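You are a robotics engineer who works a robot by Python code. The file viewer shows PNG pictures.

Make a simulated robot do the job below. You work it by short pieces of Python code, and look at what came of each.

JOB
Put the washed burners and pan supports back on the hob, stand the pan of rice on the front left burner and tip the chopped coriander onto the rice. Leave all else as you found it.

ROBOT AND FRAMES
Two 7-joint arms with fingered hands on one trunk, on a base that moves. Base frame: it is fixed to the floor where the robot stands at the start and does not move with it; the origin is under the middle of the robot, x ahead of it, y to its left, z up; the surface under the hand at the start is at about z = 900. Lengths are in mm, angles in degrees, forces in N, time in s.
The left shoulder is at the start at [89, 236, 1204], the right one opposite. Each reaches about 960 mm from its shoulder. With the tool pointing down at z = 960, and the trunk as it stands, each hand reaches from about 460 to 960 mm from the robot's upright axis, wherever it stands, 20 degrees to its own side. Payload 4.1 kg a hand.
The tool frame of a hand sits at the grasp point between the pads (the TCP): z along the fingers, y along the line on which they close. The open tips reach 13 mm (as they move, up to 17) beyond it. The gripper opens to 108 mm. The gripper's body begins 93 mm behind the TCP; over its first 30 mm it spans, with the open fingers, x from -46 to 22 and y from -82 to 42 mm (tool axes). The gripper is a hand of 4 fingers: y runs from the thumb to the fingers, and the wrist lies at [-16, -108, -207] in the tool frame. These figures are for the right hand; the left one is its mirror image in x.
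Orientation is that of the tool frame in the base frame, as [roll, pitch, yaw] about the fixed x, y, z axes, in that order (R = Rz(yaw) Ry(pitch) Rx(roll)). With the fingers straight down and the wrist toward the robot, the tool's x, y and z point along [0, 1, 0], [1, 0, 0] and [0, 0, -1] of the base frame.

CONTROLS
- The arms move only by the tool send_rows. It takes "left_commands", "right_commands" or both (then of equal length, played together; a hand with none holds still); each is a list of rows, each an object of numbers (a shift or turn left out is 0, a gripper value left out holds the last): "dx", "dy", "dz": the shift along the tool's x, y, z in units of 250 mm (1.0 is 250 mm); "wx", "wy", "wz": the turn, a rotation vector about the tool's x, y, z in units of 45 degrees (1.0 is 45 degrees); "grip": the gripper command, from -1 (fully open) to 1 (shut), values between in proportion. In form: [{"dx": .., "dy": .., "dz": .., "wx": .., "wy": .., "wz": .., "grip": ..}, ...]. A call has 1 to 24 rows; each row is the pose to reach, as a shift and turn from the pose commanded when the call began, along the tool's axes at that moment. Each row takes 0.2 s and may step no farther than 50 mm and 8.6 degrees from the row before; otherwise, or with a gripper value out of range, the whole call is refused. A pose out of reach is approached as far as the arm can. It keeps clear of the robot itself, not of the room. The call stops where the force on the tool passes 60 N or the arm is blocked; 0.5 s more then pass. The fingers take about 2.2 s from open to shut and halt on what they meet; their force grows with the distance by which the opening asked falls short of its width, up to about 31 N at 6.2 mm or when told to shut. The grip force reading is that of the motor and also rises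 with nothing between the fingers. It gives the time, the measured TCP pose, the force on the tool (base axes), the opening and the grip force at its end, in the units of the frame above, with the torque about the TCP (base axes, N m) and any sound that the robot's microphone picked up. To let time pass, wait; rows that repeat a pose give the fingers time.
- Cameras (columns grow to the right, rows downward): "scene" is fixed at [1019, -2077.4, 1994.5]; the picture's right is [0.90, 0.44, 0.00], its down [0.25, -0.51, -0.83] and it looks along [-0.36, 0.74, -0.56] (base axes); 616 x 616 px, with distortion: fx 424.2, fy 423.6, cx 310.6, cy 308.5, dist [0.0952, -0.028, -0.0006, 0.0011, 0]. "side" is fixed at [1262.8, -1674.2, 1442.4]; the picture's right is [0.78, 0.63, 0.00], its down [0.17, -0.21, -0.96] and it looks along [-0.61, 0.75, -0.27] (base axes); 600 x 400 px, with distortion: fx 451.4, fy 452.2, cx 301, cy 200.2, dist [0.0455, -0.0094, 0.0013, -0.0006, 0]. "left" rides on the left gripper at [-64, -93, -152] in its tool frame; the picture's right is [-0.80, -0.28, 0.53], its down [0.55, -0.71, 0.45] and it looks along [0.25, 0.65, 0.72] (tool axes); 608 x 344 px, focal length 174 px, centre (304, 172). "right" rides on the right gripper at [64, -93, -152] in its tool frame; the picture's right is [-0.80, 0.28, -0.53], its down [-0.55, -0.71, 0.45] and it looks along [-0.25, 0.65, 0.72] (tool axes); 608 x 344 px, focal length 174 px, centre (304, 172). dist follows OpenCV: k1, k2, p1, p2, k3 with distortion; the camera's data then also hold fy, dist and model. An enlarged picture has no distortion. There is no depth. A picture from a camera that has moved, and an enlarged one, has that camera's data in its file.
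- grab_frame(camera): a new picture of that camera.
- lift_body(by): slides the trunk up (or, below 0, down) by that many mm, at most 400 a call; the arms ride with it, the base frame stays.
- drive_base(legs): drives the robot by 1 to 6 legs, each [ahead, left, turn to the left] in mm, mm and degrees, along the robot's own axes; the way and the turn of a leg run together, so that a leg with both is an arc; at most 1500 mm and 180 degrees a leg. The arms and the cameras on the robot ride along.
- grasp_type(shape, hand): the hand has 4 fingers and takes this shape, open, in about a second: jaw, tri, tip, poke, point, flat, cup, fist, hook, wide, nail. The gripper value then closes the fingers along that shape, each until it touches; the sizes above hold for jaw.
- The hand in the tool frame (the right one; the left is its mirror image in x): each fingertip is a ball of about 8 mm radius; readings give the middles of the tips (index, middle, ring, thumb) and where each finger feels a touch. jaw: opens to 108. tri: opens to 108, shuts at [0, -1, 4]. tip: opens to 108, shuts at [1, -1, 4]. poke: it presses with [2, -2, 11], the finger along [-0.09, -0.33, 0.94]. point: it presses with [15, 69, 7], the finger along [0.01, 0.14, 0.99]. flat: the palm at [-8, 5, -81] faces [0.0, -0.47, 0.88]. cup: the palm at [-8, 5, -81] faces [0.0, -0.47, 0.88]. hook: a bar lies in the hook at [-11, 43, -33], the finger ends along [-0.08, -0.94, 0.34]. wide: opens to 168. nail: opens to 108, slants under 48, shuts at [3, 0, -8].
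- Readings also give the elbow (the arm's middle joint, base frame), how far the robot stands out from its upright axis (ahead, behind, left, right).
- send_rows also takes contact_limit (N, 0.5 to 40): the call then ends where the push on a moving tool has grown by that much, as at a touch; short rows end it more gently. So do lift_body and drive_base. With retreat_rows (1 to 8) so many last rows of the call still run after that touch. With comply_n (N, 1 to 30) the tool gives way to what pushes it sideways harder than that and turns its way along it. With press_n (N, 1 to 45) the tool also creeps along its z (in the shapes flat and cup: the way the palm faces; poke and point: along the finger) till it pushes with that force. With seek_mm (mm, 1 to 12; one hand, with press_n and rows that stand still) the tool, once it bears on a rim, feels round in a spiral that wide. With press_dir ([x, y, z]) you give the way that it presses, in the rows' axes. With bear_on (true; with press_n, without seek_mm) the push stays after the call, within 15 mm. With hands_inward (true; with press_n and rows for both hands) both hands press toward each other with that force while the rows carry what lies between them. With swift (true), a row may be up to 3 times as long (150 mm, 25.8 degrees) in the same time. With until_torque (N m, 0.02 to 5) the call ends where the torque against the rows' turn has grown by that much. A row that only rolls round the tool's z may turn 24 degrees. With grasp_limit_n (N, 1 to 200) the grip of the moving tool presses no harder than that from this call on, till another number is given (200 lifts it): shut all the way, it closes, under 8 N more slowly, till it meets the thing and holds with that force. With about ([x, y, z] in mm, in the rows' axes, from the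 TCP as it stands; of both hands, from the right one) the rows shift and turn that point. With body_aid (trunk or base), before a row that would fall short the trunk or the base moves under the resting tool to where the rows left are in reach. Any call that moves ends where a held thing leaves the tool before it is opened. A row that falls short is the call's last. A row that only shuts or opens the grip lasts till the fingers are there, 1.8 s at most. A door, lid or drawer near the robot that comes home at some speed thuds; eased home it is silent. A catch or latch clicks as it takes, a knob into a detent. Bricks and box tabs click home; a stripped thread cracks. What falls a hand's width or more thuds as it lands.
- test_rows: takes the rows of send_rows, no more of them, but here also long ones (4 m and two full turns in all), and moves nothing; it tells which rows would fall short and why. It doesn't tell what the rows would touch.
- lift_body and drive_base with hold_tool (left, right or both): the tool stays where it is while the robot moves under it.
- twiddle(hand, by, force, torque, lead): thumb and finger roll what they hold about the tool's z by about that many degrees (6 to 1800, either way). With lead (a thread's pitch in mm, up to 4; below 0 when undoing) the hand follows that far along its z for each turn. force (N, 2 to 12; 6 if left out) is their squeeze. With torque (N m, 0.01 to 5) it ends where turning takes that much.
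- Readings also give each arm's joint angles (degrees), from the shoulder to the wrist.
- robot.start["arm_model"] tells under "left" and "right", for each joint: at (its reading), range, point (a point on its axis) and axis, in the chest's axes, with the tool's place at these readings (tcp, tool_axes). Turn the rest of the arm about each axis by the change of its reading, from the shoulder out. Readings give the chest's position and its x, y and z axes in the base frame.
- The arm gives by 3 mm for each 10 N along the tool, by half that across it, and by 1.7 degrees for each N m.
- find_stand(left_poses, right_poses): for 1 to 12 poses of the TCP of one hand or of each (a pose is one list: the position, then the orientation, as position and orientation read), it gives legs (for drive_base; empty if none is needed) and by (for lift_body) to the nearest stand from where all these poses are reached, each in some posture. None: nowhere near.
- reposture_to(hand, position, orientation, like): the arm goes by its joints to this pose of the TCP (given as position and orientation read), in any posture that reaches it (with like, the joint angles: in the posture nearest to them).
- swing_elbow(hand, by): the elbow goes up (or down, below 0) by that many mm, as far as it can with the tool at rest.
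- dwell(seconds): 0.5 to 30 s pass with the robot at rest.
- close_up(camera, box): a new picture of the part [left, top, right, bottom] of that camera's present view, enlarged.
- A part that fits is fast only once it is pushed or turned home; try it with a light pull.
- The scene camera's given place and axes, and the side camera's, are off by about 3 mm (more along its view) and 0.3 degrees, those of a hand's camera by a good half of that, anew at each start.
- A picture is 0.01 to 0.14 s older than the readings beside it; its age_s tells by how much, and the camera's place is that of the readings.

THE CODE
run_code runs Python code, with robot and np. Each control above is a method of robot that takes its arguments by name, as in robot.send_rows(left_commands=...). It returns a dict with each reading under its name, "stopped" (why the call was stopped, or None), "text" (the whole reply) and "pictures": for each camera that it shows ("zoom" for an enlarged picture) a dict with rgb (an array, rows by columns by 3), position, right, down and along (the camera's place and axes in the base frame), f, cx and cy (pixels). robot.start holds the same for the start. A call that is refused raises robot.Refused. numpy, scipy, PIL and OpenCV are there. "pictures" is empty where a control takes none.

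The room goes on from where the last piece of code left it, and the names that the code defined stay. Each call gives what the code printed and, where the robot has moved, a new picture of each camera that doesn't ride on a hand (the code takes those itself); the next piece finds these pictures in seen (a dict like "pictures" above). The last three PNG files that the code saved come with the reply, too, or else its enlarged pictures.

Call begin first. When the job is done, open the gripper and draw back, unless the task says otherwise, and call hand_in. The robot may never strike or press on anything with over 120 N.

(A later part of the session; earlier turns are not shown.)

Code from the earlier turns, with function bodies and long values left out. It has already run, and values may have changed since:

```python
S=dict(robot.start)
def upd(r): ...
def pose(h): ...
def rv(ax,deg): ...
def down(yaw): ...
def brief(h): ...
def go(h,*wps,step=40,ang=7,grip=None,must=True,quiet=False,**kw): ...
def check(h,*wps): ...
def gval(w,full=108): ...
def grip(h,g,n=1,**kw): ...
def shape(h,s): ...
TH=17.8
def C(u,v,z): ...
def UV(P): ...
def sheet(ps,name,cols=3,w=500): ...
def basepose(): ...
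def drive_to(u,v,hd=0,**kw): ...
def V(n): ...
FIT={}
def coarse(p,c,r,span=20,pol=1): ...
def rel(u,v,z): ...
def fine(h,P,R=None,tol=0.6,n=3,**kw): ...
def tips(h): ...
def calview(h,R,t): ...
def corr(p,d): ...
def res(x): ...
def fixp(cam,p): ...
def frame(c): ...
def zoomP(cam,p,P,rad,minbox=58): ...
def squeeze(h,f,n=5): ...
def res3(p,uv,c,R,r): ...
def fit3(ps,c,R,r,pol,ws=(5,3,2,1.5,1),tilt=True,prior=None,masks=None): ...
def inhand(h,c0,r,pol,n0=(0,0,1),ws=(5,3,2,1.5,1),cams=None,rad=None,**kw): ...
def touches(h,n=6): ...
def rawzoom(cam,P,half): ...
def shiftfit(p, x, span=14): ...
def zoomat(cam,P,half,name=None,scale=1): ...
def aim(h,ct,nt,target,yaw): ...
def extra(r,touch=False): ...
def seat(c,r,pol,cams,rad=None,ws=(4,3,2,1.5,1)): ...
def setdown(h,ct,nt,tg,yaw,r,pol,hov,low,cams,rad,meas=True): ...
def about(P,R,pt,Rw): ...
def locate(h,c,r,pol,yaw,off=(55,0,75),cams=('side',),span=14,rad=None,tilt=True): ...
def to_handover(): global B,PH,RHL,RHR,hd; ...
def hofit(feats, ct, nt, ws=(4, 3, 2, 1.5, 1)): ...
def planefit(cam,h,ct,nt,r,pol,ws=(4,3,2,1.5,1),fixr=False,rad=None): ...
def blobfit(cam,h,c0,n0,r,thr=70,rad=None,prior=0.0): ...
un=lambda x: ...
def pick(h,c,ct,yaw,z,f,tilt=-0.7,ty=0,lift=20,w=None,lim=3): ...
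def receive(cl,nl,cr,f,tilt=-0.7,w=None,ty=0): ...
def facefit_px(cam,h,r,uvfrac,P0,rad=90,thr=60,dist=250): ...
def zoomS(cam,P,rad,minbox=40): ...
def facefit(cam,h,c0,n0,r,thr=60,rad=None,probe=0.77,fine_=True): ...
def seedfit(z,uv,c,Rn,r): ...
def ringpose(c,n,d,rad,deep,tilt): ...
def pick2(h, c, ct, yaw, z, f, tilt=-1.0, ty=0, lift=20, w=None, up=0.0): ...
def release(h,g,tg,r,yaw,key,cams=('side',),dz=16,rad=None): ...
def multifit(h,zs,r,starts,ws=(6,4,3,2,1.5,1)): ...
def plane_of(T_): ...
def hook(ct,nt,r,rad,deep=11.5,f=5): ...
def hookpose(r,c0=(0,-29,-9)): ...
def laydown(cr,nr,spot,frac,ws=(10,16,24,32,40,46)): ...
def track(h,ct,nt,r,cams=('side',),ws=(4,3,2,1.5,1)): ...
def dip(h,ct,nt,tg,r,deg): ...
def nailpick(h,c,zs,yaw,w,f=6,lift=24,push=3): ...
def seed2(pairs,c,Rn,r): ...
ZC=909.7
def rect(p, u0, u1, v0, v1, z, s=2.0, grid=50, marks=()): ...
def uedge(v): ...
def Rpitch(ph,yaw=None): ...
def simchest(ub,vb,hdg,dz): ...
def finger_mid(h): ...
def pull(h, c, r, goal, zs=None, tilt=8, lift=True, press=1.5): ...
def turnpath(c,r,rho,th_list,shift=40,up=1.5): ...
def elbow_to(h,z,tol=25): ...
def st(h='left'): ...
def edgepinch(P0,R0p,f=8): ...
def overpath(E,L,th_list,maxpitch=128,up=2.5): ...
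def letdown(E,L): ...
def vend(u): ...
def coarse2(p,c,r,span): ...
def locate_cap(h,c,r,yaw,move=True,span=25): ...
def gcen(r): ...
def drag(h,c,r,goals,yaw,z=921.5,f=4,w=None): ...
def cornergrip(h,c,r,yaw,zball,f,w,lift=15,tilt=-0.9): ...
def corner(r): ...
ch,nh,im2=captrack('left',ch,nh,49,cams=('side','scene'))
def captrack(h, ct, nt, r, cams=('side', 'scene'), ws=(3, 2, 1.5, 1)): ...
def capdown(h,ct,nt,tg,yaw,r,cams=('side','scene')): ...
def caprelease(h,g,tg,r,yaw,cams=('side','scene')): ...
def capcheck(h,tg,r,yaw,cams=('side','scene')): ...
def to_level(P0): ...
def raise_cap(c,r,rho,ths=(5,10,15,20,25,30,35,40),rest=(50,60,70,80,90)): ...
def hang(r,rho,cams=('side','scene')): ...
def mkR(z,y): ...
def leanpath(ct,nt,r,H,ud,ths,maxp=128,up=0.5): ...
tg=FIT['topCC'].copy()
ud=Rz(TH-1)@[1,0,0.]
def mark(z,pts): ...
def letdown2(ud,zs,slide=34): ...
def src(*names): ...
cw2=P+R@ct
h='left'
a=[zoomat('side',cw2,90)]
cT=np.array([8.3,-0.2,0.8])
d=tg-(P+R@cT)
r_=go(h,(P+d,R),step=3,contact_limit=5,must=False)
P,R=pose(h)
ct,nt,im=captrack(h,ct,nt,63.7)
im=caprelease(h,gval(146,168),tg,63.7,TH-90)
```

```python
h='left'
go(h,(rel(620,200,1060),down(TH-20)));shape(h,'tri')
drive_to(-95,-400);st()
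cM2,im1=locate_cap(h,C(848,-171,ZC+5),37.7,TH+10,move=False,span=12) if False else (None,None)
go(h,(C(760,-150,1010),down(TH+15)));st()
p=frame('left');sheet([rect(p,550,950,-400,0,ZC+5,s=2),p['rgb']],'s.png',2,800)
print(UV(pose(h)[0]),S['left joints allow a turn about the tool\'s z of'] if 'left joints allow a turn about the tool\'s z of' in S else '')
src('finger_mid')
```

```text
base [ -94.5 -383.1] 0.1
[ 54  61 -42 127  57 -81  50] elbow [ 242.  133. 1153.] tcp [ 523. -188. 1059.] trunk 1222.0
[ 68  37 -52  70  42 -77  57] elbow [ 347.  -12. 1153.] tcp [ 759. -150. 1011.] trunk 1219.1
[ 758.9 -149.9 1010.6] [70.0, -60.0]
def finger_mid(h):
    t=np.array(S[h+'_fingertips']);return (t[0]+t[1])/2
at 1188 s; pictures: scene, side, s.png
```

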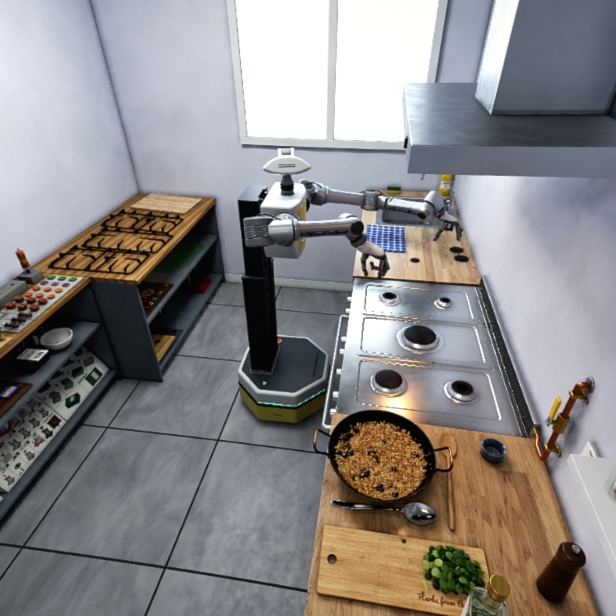

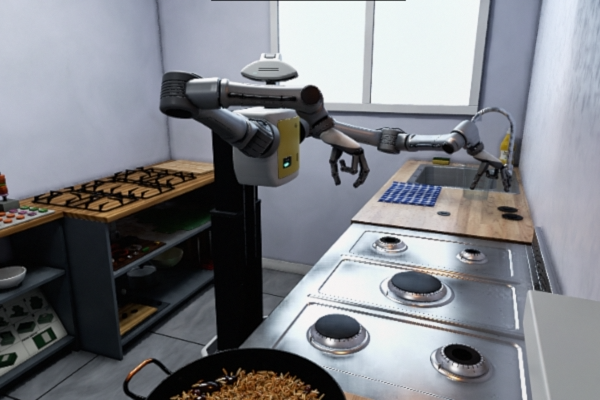

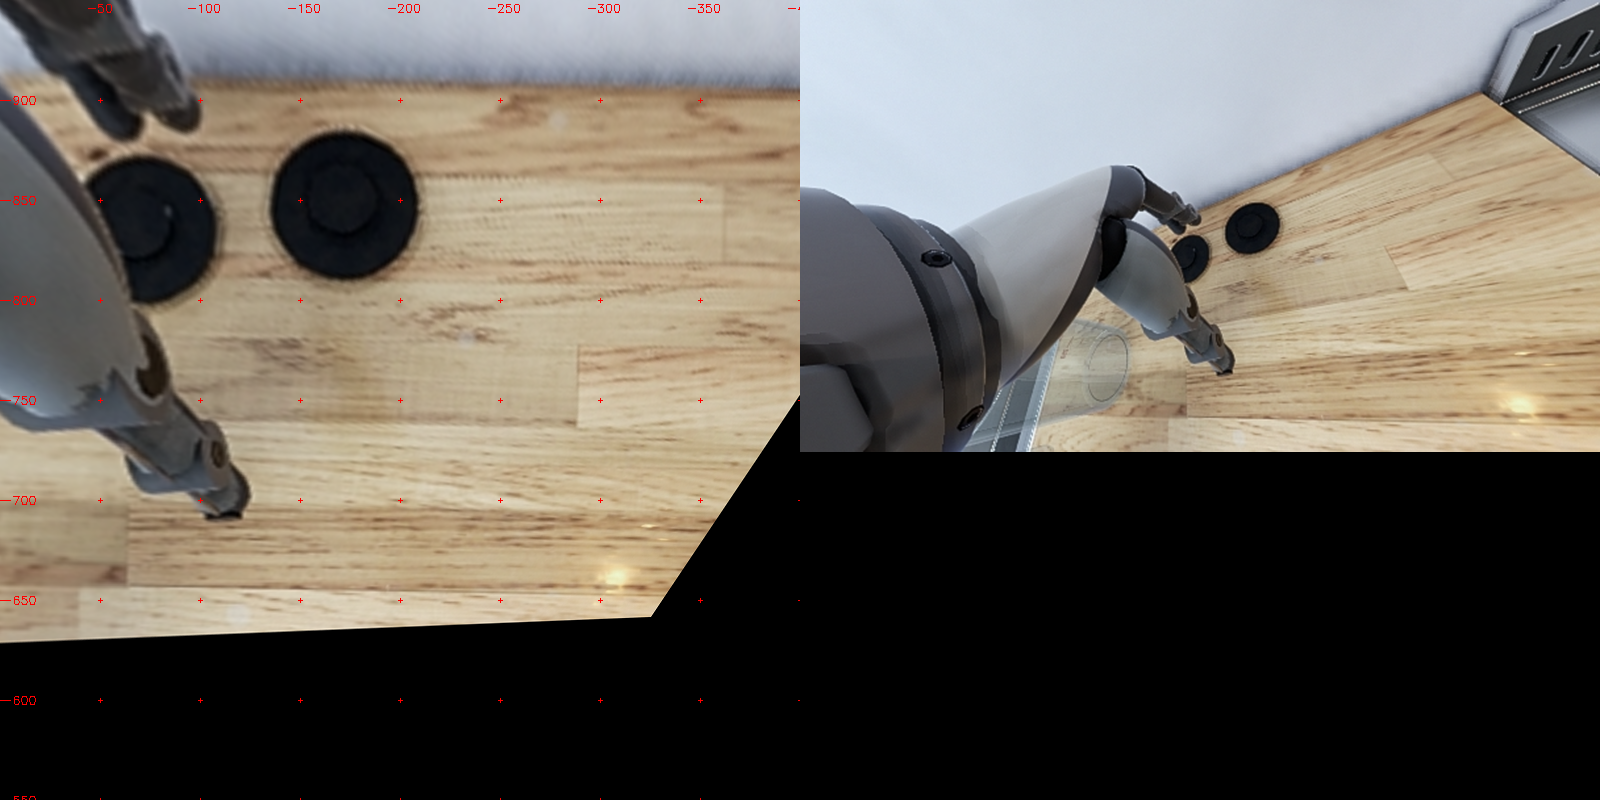

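```python
cM2,im=locate_cap(h,C(848,-172,ZC+5),37.7,TH,move=False,span=10)
print(S['left_fingertips'],S['left_grip_width'])
goal=C(560,-345,ZC)
d=(goal-cM2)[:2];L=np.linalg.norm(d);d=np.r_[d/L,0];yaw=np.degrees(np.arctan2(-d[1],-d[0]));print(yaw-TH)
R=down(yaw)@rv([1,0,0],3);m=finger_mid(h);F=np.r_[cM2[:2],ZC+13.5]-d*27;P=F-R@m
print(UV(P),UV(F),UV(P+R@[0,78,-60]))
check(h,(P+[0,0,45],R),(P,R),(P+d*L,R))
sheet([im],'s.png',1,608)
```

```text
cap [ 846.6 -172.3  914.7] 74.9 0.11
[[-9.4, 60.1, 4.2], [9.9, 62.0, 4.0], [27.1, -7.3, -59.7], [6.4, -60.8, 2.3]] 107.0
31.064392989231667
[ 817.8 -190.   930.5] [ 869.8 -158.4  923.2] [ 887.3 -148.2  986.3]
left hand would fall short: row 1, 2 (row 1: the arm is stretched; short by 5.0 mm and 1.0 degrees; another posture of the arm reaches the last pose; with body_aid the robot looks for a place from which the rows are in reach)
left fingertips at the last pose, as now bent (base frame): [[665.0, -143.0, 921.0], [652.0, -129.0, 921.0], [595.0, -168.0, 988.0], [573.0, -223.0, 928.0]]
at 1188 s; pictures: scene, side, s.png
```

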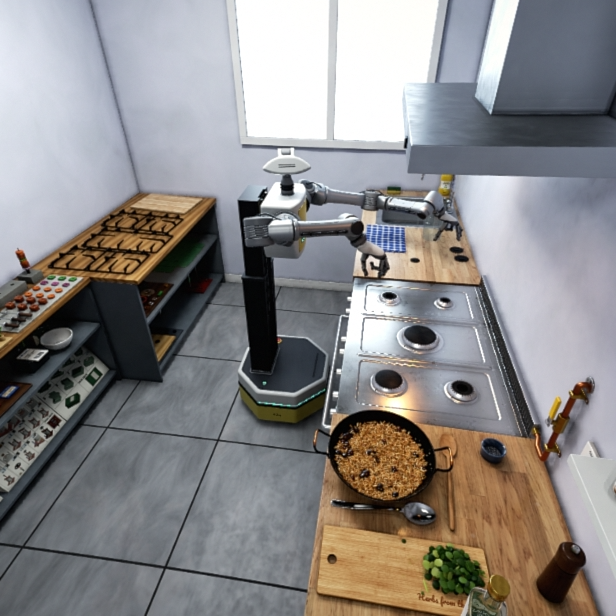

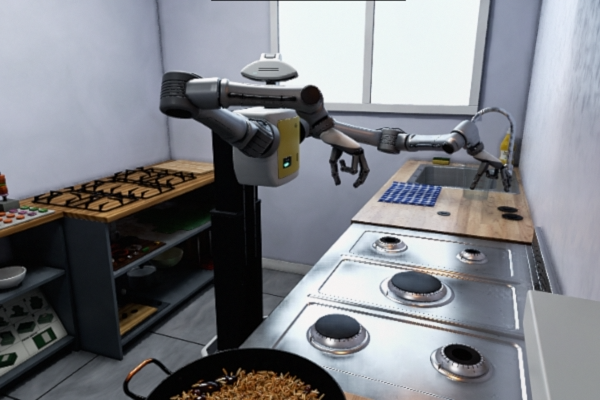

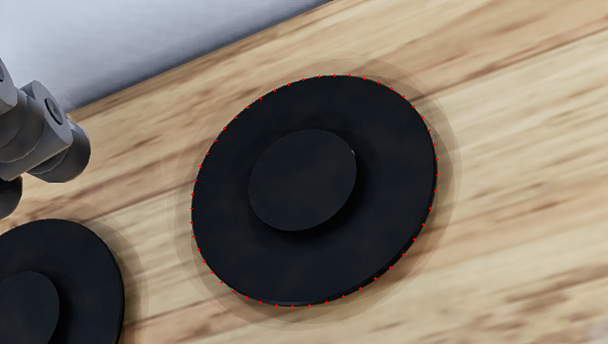

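```python
r_=upd(robot.drive_base(legs=[[0,0,-12]],hold_tool='left'));extra(r_);st();B,hd=basepose();print(UV(B),hd-TH)
cM2,im=locate_cap(h,cM2,37.7,TH,move=False,span=8)
pull(h,cM2,16.3,C(560,-345,ZC),zs=ZC+5,tilt=3,press=1.2)
st()
p=frame('left');sheet([rect(p,450,950,-450,0,ZC+5,s=2),p['rgb']],'s.png',2,800)
```

```text
[ 57  55 -46  85  43 -80  63] elbow [ 364.   20. 1144.] tcp [ 760. -148. 1010.] trunk 1220.1
[ -94.7 -388.8    0. ] -11.819183403012051
cap [ 845.6 -172.5  914.7] 74.7 0.12
stand 0.7
fingers [ 577.9 -332.4  925.5] F [-1.1, 1.4, 2.5]
[  66   46  -68  122   50 -113  124] elbow [ 399.  -57. 1155.] tcp [ 529. -363.  972.] trunk 1218.2
at 1206 s; pictures: scene, side, s.png
```

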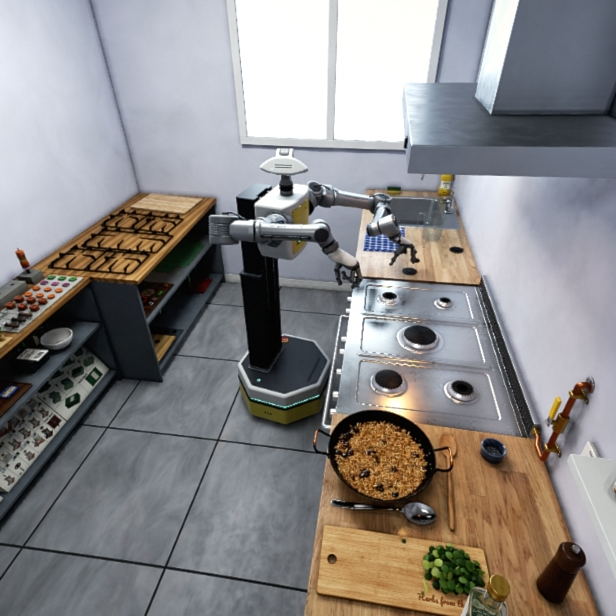

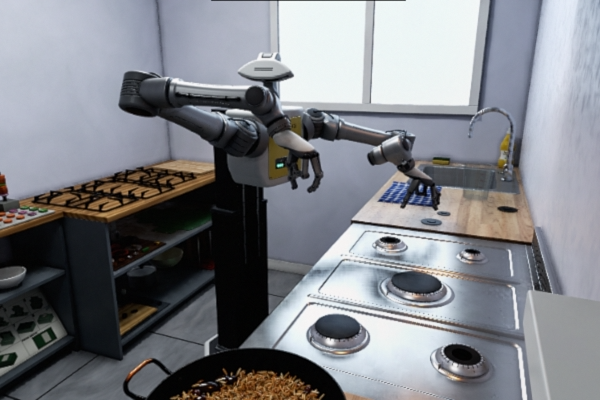

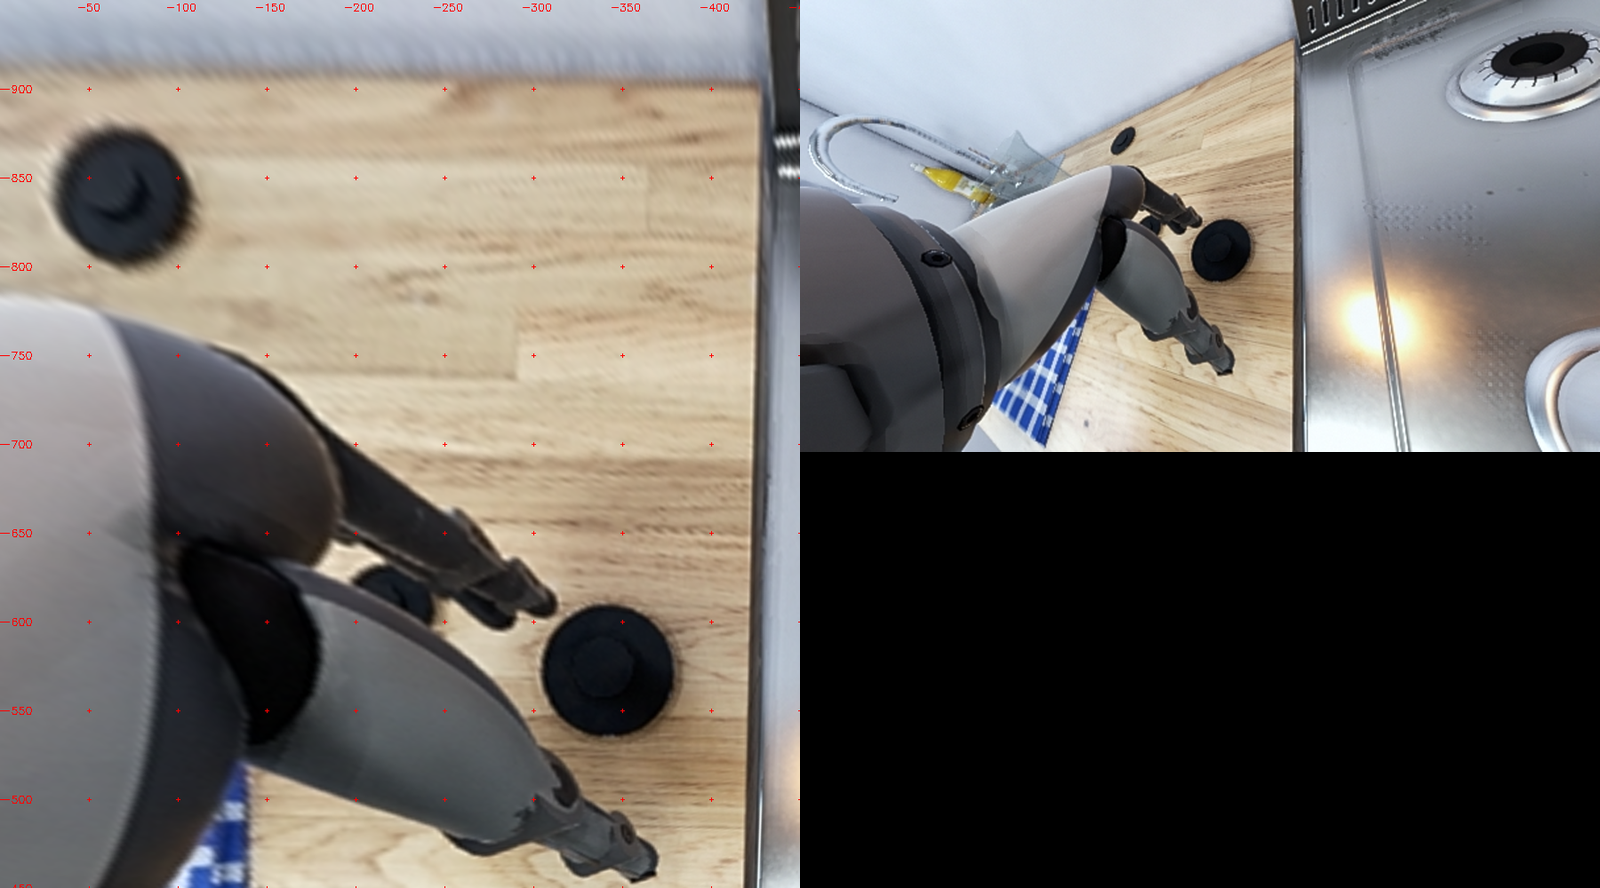

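```python
import time;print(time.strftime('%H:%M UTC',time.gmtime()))
go(h,(C(560,-300,1020),down(TH-5)))
drive_to(-335,-520);st()
grip(h,gval(35),2)
rM=37.5
c,im=locate_cap(h,C(572,-342,ZC+5),rM,TH,span=15)
goal=C(uedge(-320)+22,-320,ZC)
pull(h,c,rM-2.8,goal)
c,im2=locate_cap(h,np.r_[goal[:2],ZC+5],rM,TH-10,span=12);st()
print('inside',UV(c)[0]-uedge(UV(c)[1]))
sheet([im,im2,rect(frame('left'),220,420,-440,-220,ZC,s=3)],'s.png',3,600)
```

```text
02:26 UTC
base [-332.7 -518.4] 0.2
[ 68  67 -70 129  47 -81  87] elbow [   7.    5. 1226.] tcp [ 284. -298. 1022.] trunk 1220.5
cap [ 571.1 -344.2  914.7] 74.4 0.07
  > left hand out of reach, approached as far as the arm can: row 2 (row 2: the arm is stretched; short by 20.0 mm and 3.0 degrees)
left P [ 648.7 -114.7  985.4] O [-177.1    0.1  105.6] F [0.3 0.1 0.6] T [0.02, 0.01, 0.0] w 35.0 gf 0.1 q [ 84  22 -71  24  76 -54  20]
Traceback (most recent call last):
  File "code121", line 8, in <module>
    pull(h,c,rM-2.8,goal)
    ~~~~^^^^^^^^^^^^^^^^^
  File "code86", line 12, in pull
    go(h,(P+[0,0,45],R),step=30);go(h,(P+[0,0,12],R),step=12);fine(h,P+[0,0,12],R,tol=1,n=2)
    ~~^^^^^^^^^^^^^^^^^^^^^^^^^^
  File "code6", line 82, in go
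    if np.linalg.norm(pose(h)[0]-P0)>15 and must: brief(h); raise Stop('short')
                                                            ^^^^^^^^^^^^^^^^^^^
Stop: short
at 1217 s; pictures: scene, side, 1580_zoom.png
```

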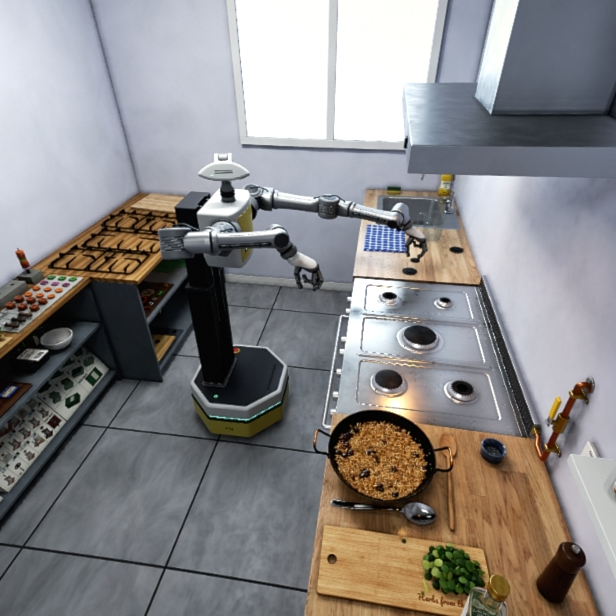

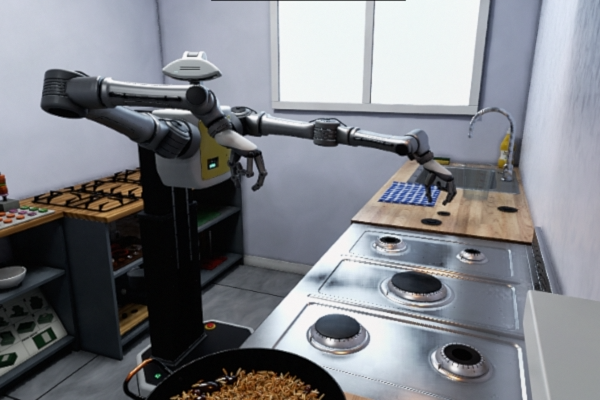

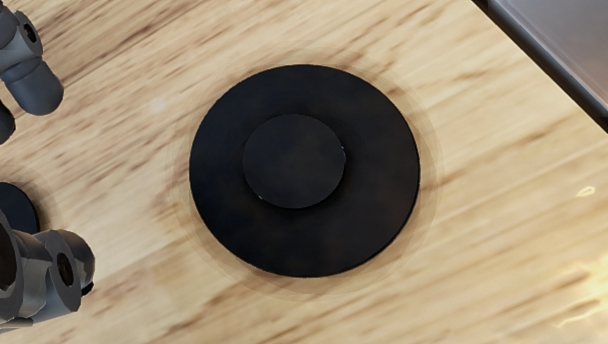

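```python
go(h,(C(500,-320,1010),down(TH)))
drive_to(-255,-520)
c,im=locate_cap(h,c,rM,TH,span=10)
pull(h,c,rM-2.8,goal)
c,im2=locate_cap(h,np.r_[goal[:2],ZC+5],rM,TH-10,span=12);st()
print('inside',UV(c)[0]-uedge(UV(c)[1]))
sheet([im,im2,rect(frame('left'),220,420,-440,-220,ZC,s=3)],'s.png',3,600)
```

```text
base [-258.4 -522. ] 0.1
cap [ 572.5 -344.7  914.7] 74.5 0.07
stand 2.0
fingers [ 353.5 -323.6  919. ] F [0.7, -0.1, 1.1]
cap [ 311.4 -319.7  914.7] 74.3 0.04
[ 53  76 -61 133  46 -67  68] elbow [  17.   52. 1204.] tcp [ 325. -264.  992.] trunk 1223.8
inside 21.504441860155396
at 1238 s; pictures: scene, side, s.png
```

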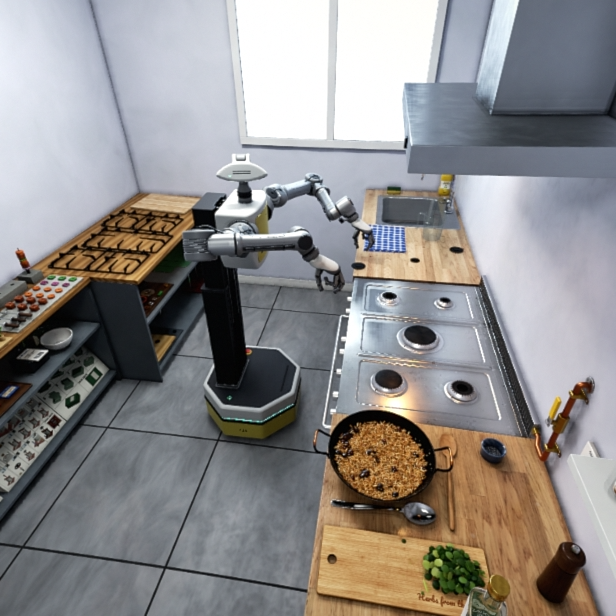

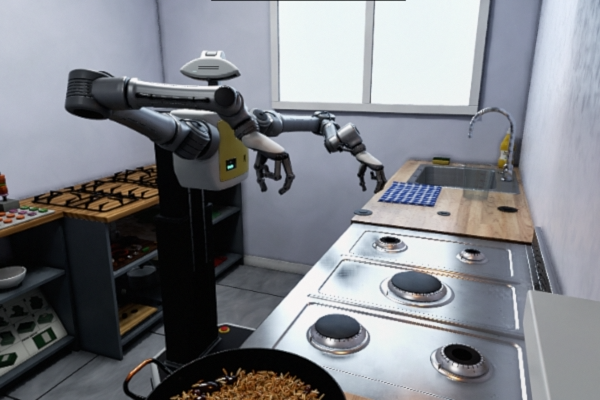

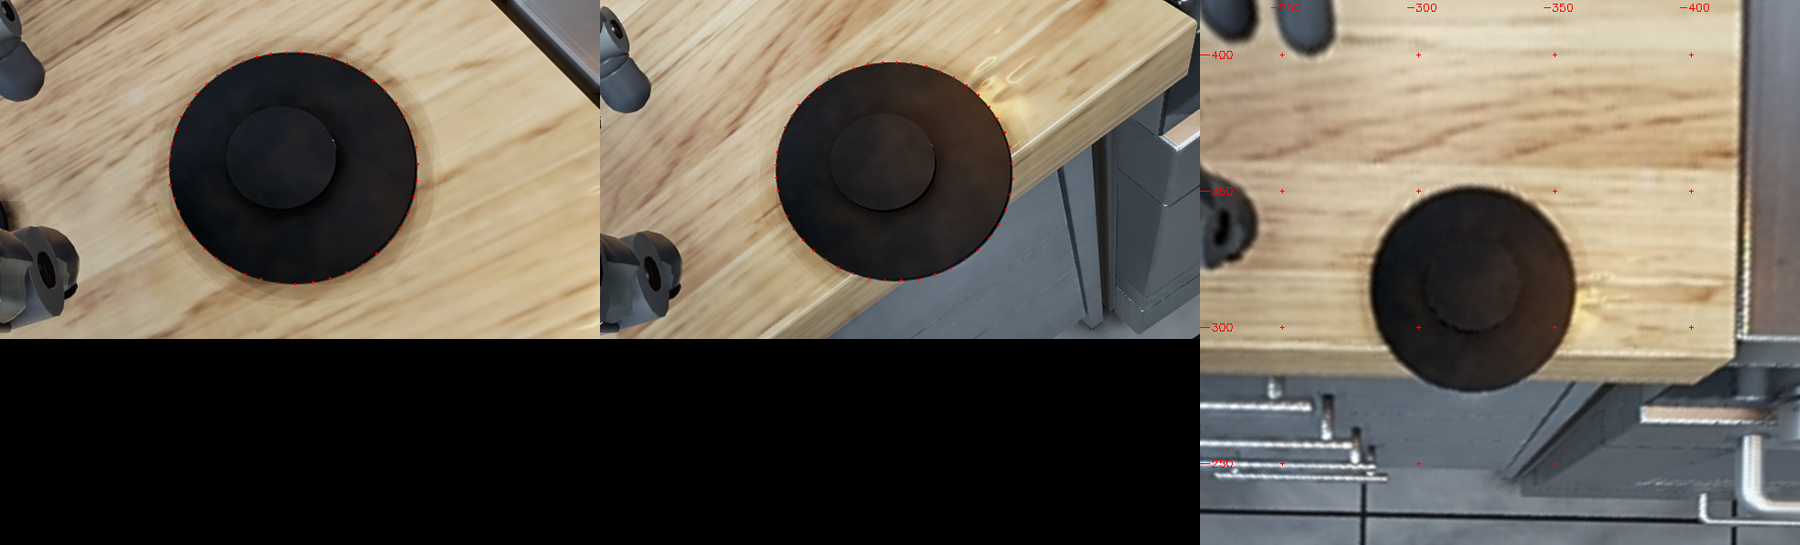

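```python
goal=np.r_[c[:2],ZC]-ud*9.5
pull(h,c,rM-2.8,goal)
go(h,(pose(h)[0]+[0,0,30],None))
drive_to(-335,-540)
c,im2=locate_cap(h,np.r_[goal[:2],ZC+5],rM,TH-10,span=12);st()
print('inside',UV(c)[0]-uedge(UV(c)[1]))
rho=28
P0,R0p=turnpath(c,rM,rho,[1])[0];print(UV(P0))
to_level(P0)
sheet([im2,zoomat('side',P0,120),frame('left')],'s.png',3,600)
```

```text
stand 1.9
fingers [ 342.7 -320.5  919.4] F [0.9, 0.4, 1.8]
base [-335.4 -540.5] 0.1
cap [ 300.8 -319.7  914.7] 74.3 0.06
[ 56  71 -60 121  51 -64  59] elbow [ -35.   15. 1203.] tcp [ 311. -265.  997.] trunk 1224.3
inside 10.845826160818774
[ 269.4 -319.5  915.7]
[  4  45 -48 104 -97 -60 128] elbow [-219.  -46.  937.] tcp [ 213. -319.  915.] trunk 1222.5
at 1256 s; pictures: scene, side, s.png
```

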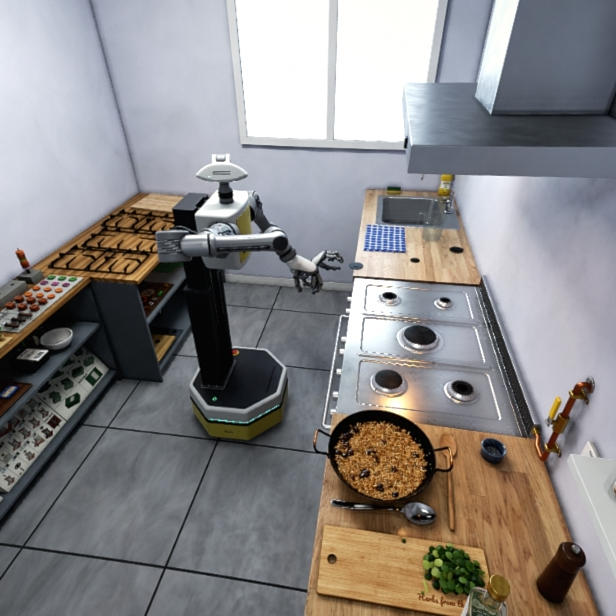

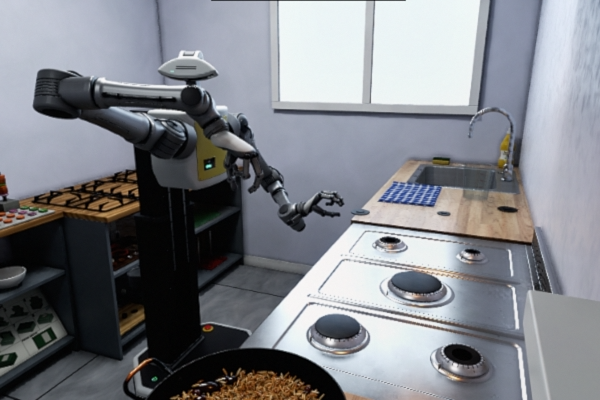

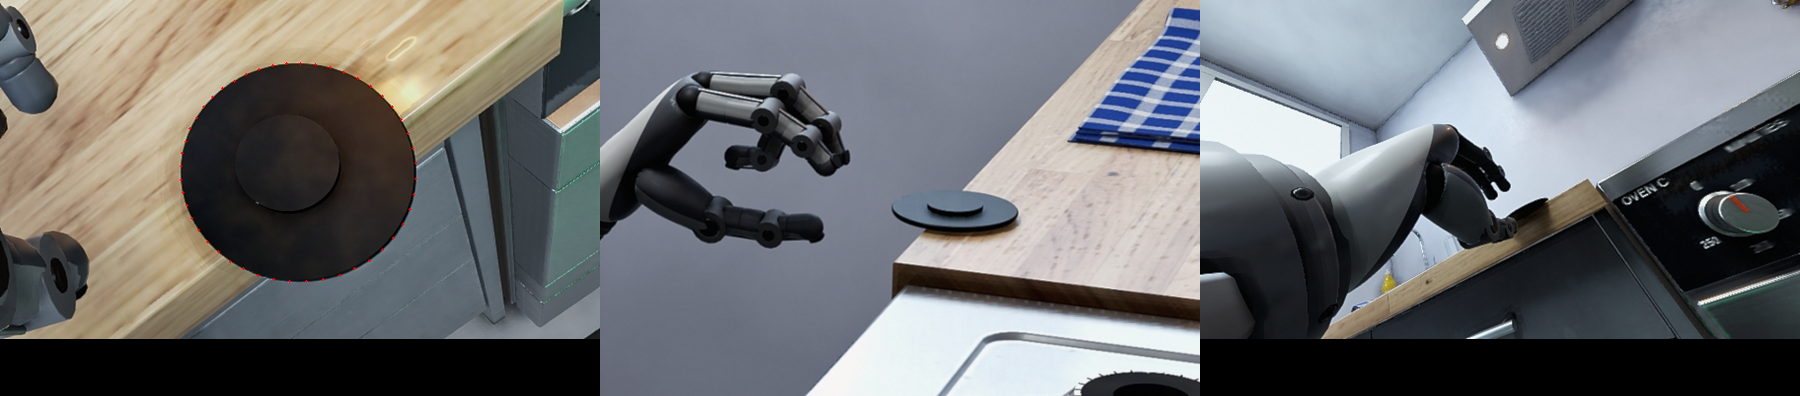

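```python
rho=27
P0,R0p=turnpath(c,rM,rho,[1])[0]
ims=edgepinch(P0,R0p,8);T_=touches('left',2)
sheet(ims,'s.png',2,700)
```

```text
[array([ 280.5, -331.4,  937. ]), array([ 280.3, -310.4,  935.7]), array([ 212.8, -293.2,  923.9]), array([ 267.8, -319.4,  892.4])]
squeeze 1 w 0.0 gf 7.6 F [0.1, -0.5, 0.4] tips [[-10.0, 8.5, 2.9], [9.4, 7.8, 4.1], [28.0, -7.2, -68.0], [-0.7, -9.5, 4.8]] touch ['left_touch: [[-10.0, 1.5, 6.1], [8.8, 1.7, 6.0], -, [-0.6, -3.4, 2.9]]']
touch [array([-9.9,  2.1,  6.3]), array([8.8, 1.9, 5.6]), None, array([-1.3, -4.4,  2.2])]
at 1266 s; pictures: scene, side, s.png
```

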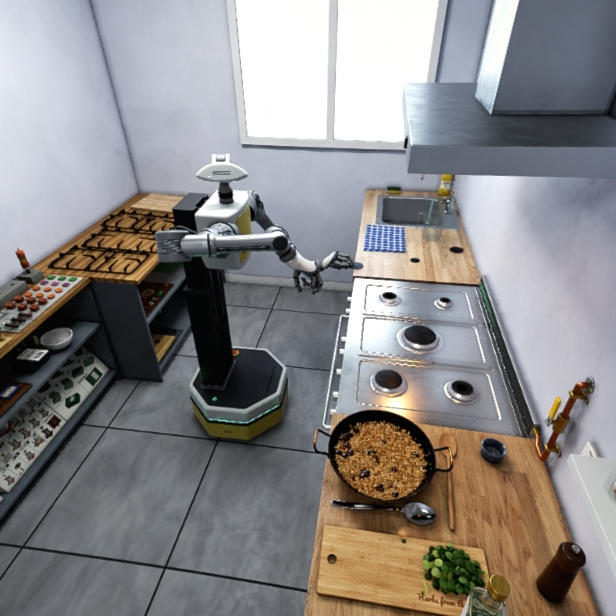

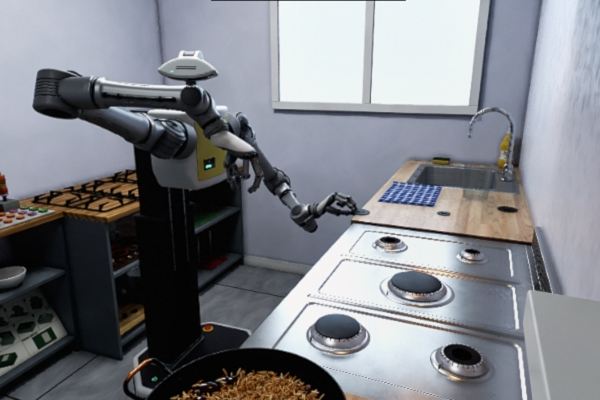

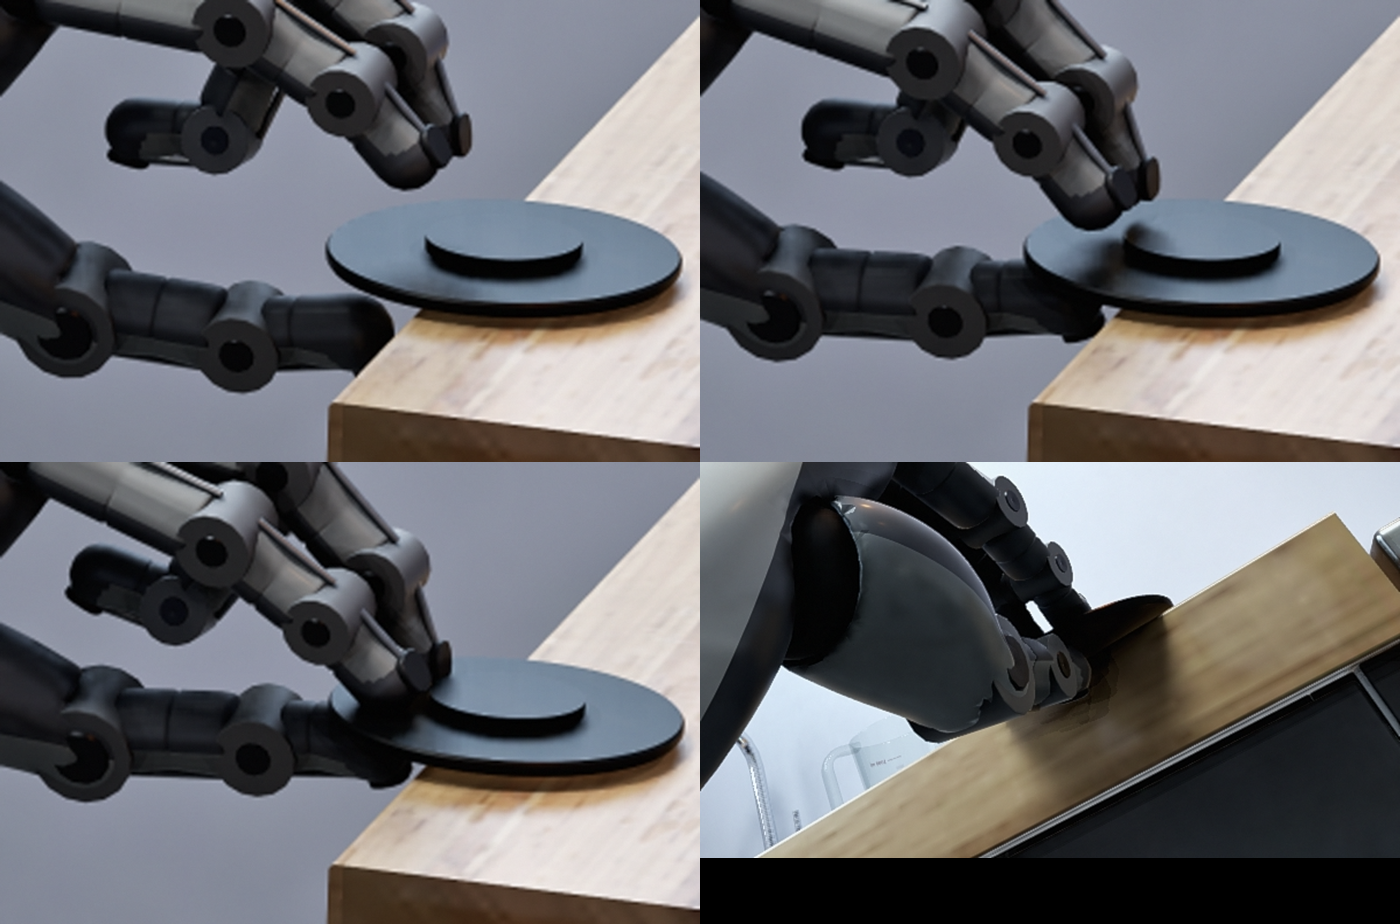

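```python
ims=raise_cap(c,rM,rho);st()
sheet(ims+[zoomS('left',pose('left')[0]-[0,0,25],60)],'s.png',3,600)
```

```text
touch [array([-9.3,  3. ,  3.7]), array([8.4, 0.8, 4.4]), None, array([ 0.3, -3.9,  4.3])]
touch [array([-10.4,   2.9,   4.1]), array([8.8, 0.8, 3.9]), None, array([ 0. , -3.9,  4.6])]
left P [ 459.9 -188.7  989.2] O [179.9   0.2 107. ] F [ 0.5 -0.6 -1.1] T [0.01, 0.01, 0.01] w 0.0 gf 7.9 q [ 54  50 -49 107  42 -80  59]
[ 54  50 -49 107  42 -80  59] elbow [  31.  -67. 1116.] tcp [ 380. -320.  989.] trunk 1223.5
at 1276 s; pictures: scene, side, s.png
```

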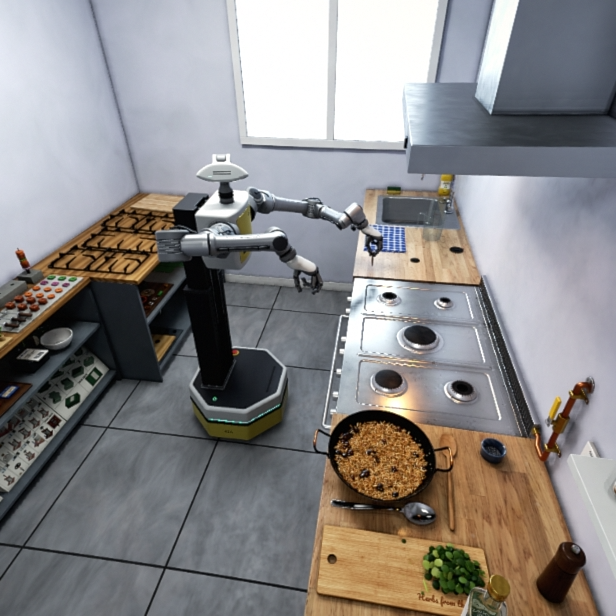

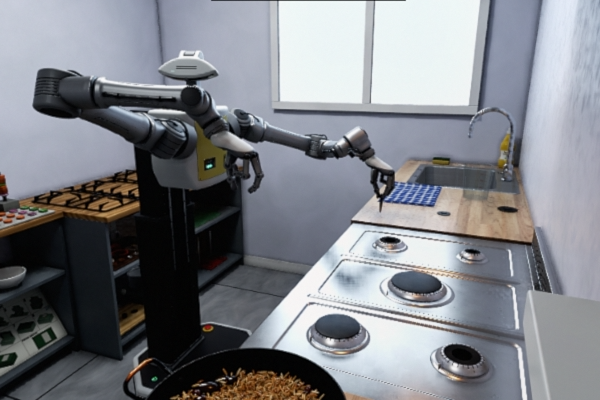

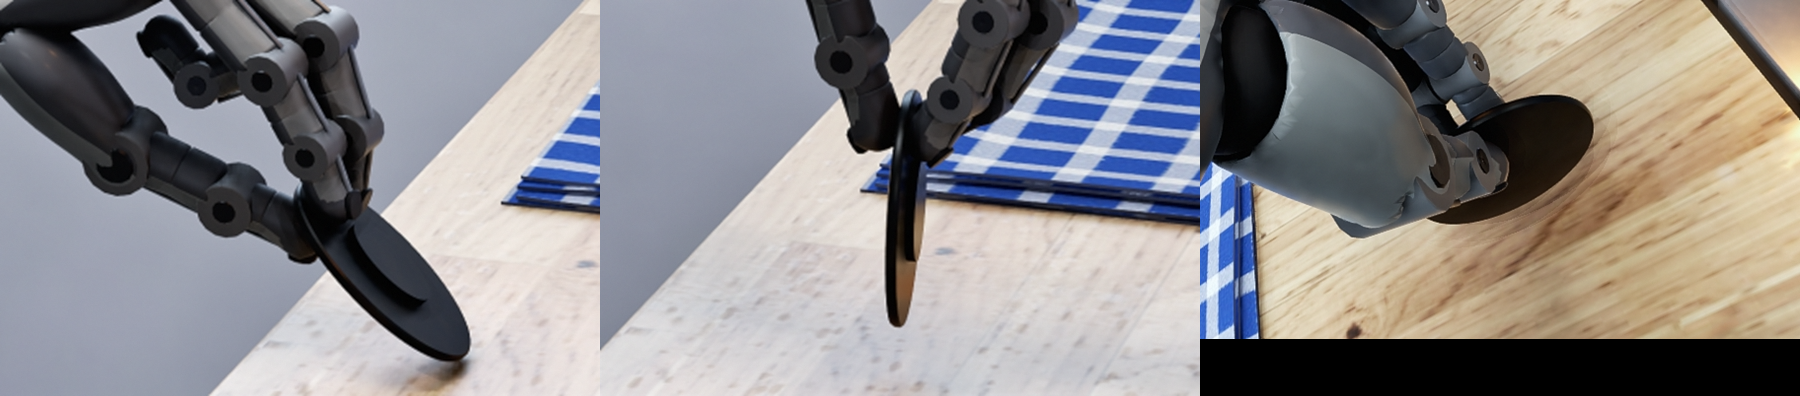

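```python
def flipdown(r,rho,E,ths=(90,100,110,120,128,134,140,146)):
    L=r+rho
    r_=upd(robot.drive_base(legs=[[130,0,0]],hold_tool='left'));extra(r_)
    w=overpath(E,L,ths)
    go('left',(w[0][0]+[0,0,6],w[0][1]),step=10)
    go('left',*w,step=6,ang=4);T_=touches('left',1);st()
    a=zoomat('side',E+ud*L*0.7+[0,0,15],70)
    return [a]
E=C(405,-305,ZC)
ims=flipdown(rM,rho,E);sheet(ims,'s.png',1,700)
```

```text
touch [array([-9.7,  3. ,  3.3]), array([8.5, 2.1, 3.4]), None, array([-1.5, -4.5,  4.9])]
[  62   44  -50   84   74 -100   46] elbow [ 203. -118. 1138.] tcp [ 462. -306.  951.] trunk 1220.5
at 1286 s; pictures: scene, side, s.png
```

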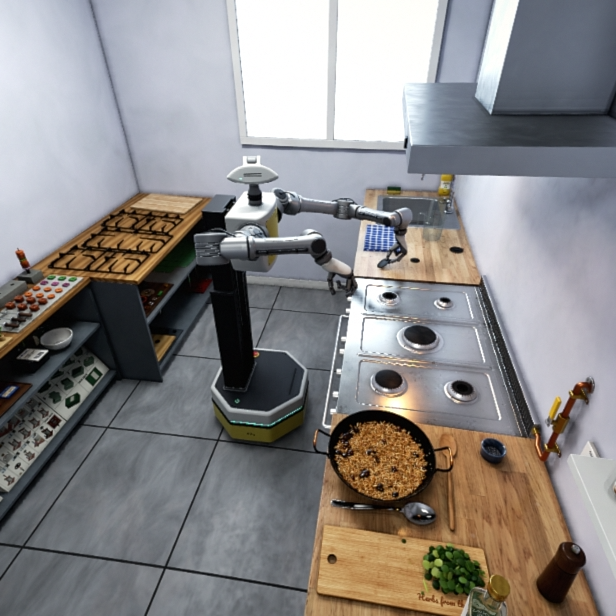

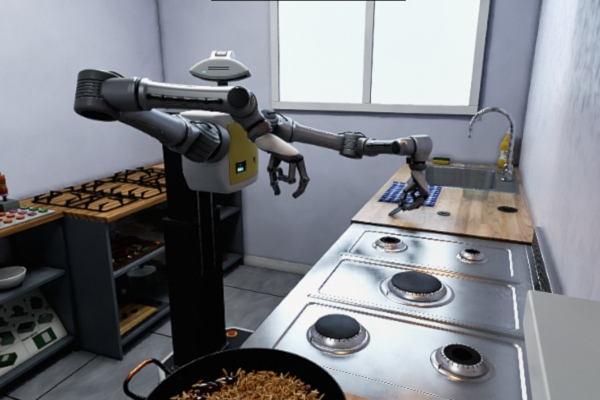

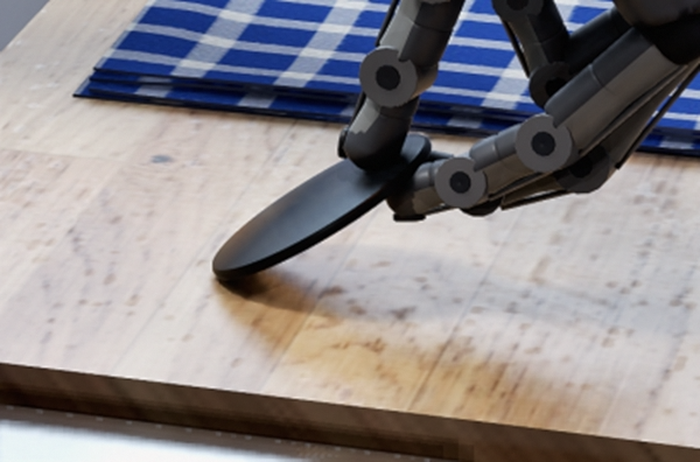

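```python
ims=letdown(E,rM+rho)
go(h,(pose(h)[0]+[0,0,25],down(TH-30)),step=20,ang=6)
cc,im=locate_cap(h,E+ud*(rM-4)+[0,0,9],rM,TH-45,span=20);st()
sheet(ims+[im,zoomat('side',cc,60)],'s.png',2,700)
```

```text
cap [ 436.8 -306.4  918.7] 73.6 0.07
[ 48  61 -37 104  78 -66   0] elbow [ 111.  -11. 1139.] tcp [ 477. -264. 1000.] trunk 1223.4
at 1297 s; pictures: scene, side, s.png
```

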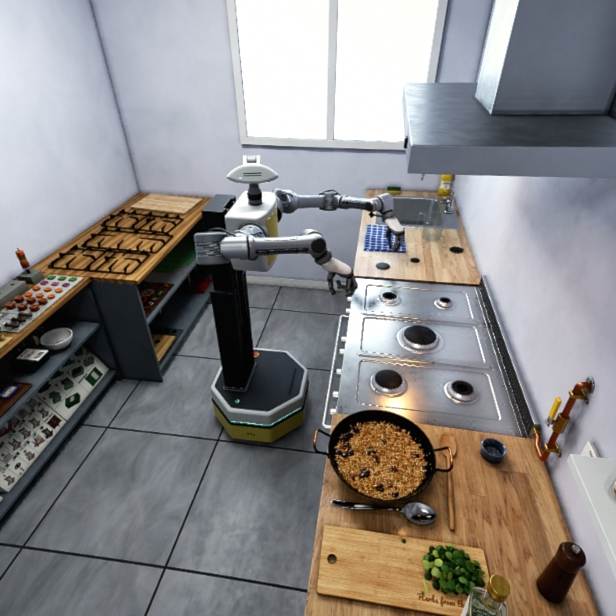

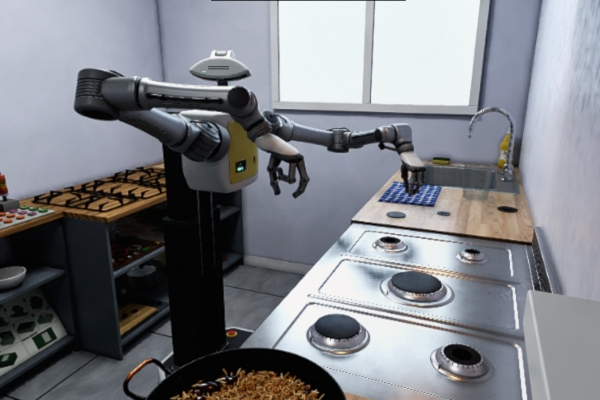

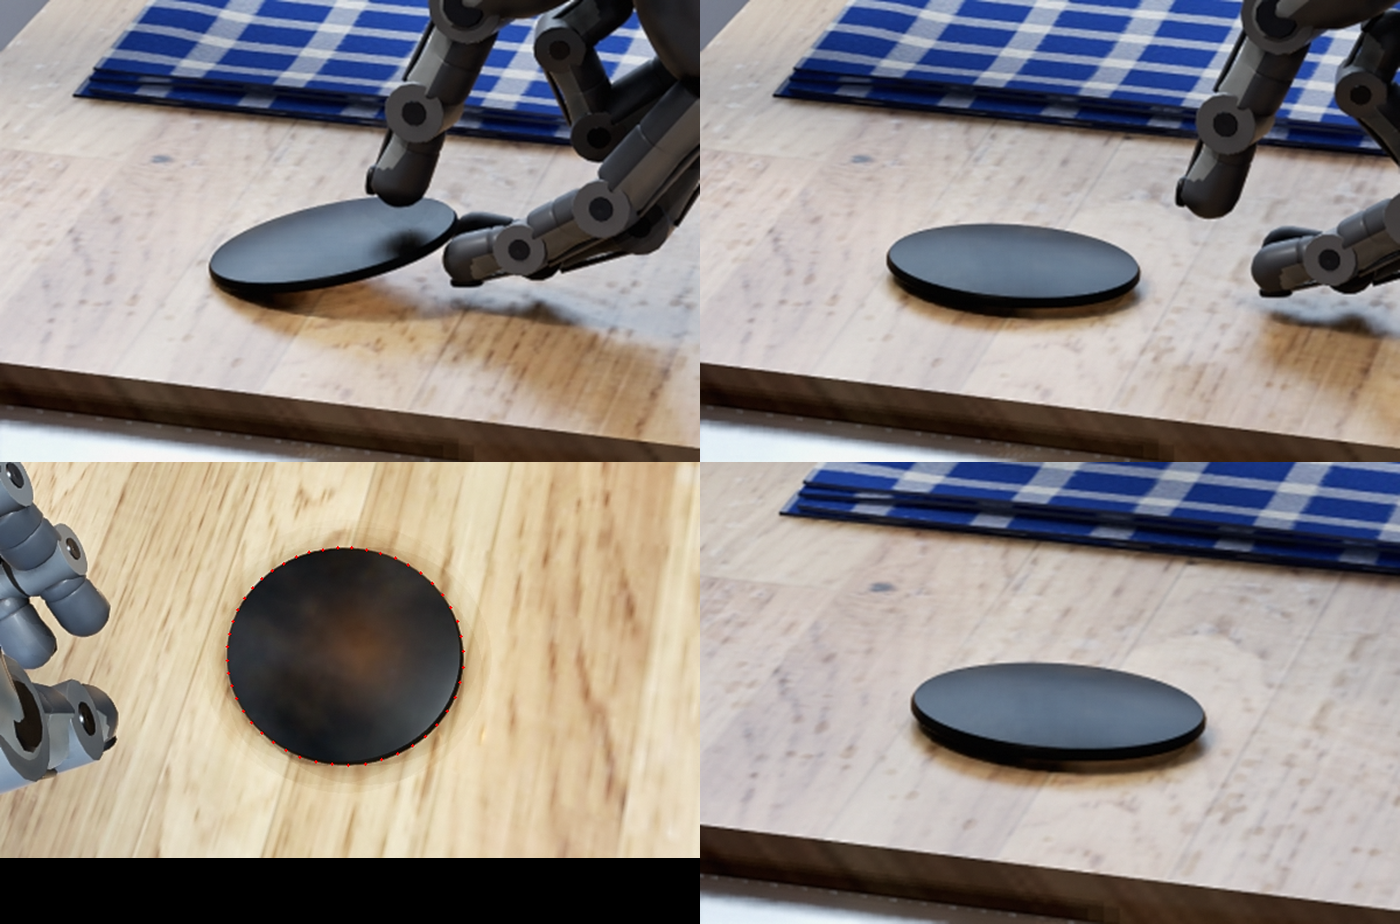

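```python
rM=37.2
z0=drag(h,cc,rM,[corner(rM)],TH-45,w=gval(88));print(z0)
a=zoomat('side',corner(rM),60)
T_=cornergrip(h,corner(rM),rM,TH-45,915,6,gval(82))
P,R=pose(h)
ct,nt,im=captrack(h,np.array([*gcen(rM),2.]),np.array([0,0,1.]),rM)
sheet([a]+im,'s.png',2,700)
```

```text
squeeze 1 w 69.4 gf 4.5 F [0.8, 0.4, -0.2] tips [[-9.6, 38.7, 4.1], [9.4, 39.8, 3.8], [27.4, -7.2, -65.7], [5.2, -45.9, 2.7]] touch ['left_touch: [[-8.1, 32.4, 4.9], [9.9, 35.7, 7.5], -, [4.0, -39.9, 3.8]]']
[-0.2, 0.4, 0.5] 68.6
922.4
ball z [914.1 913.9 977.5 914. ]
squeeze 1 w 69.7 gf 6.1 F [0.3, -0.2, 0.2] tips [[-9.8, 39.3, 3.9], [9.6, 41.2, 4.2], [27.0, -6.3, -68.0], [5.2, -44.3, 2.8]] touch ['left_touch: [[-9.0, 33.5, 3.9], [9.2, 35.1, 5.4], -, [3.3, -38.4, 3.0]]']
ball z [914.5 914.3 986.1 914.8]
left P [ 417.1 -285.4  933.7] O [179.3  -0.2  62.7] F [-0.1 -0.6 -1.6] T [0.02, 0.01, -0.03] w 69.9 gf 5.9 q [ 34  54 -45 137  46 -72  31]
touch [array([-8.6, 33.7,  4.1]), array([ 7.8, 35.2,  3.8]), None, array([  4. , -38. ,   2.9])]
cap [ 1.8 -1.   2.8] [-2.5 -3.3 99.9] 139 / 210
at 1319 s; pictures: scene, side, s.png
```

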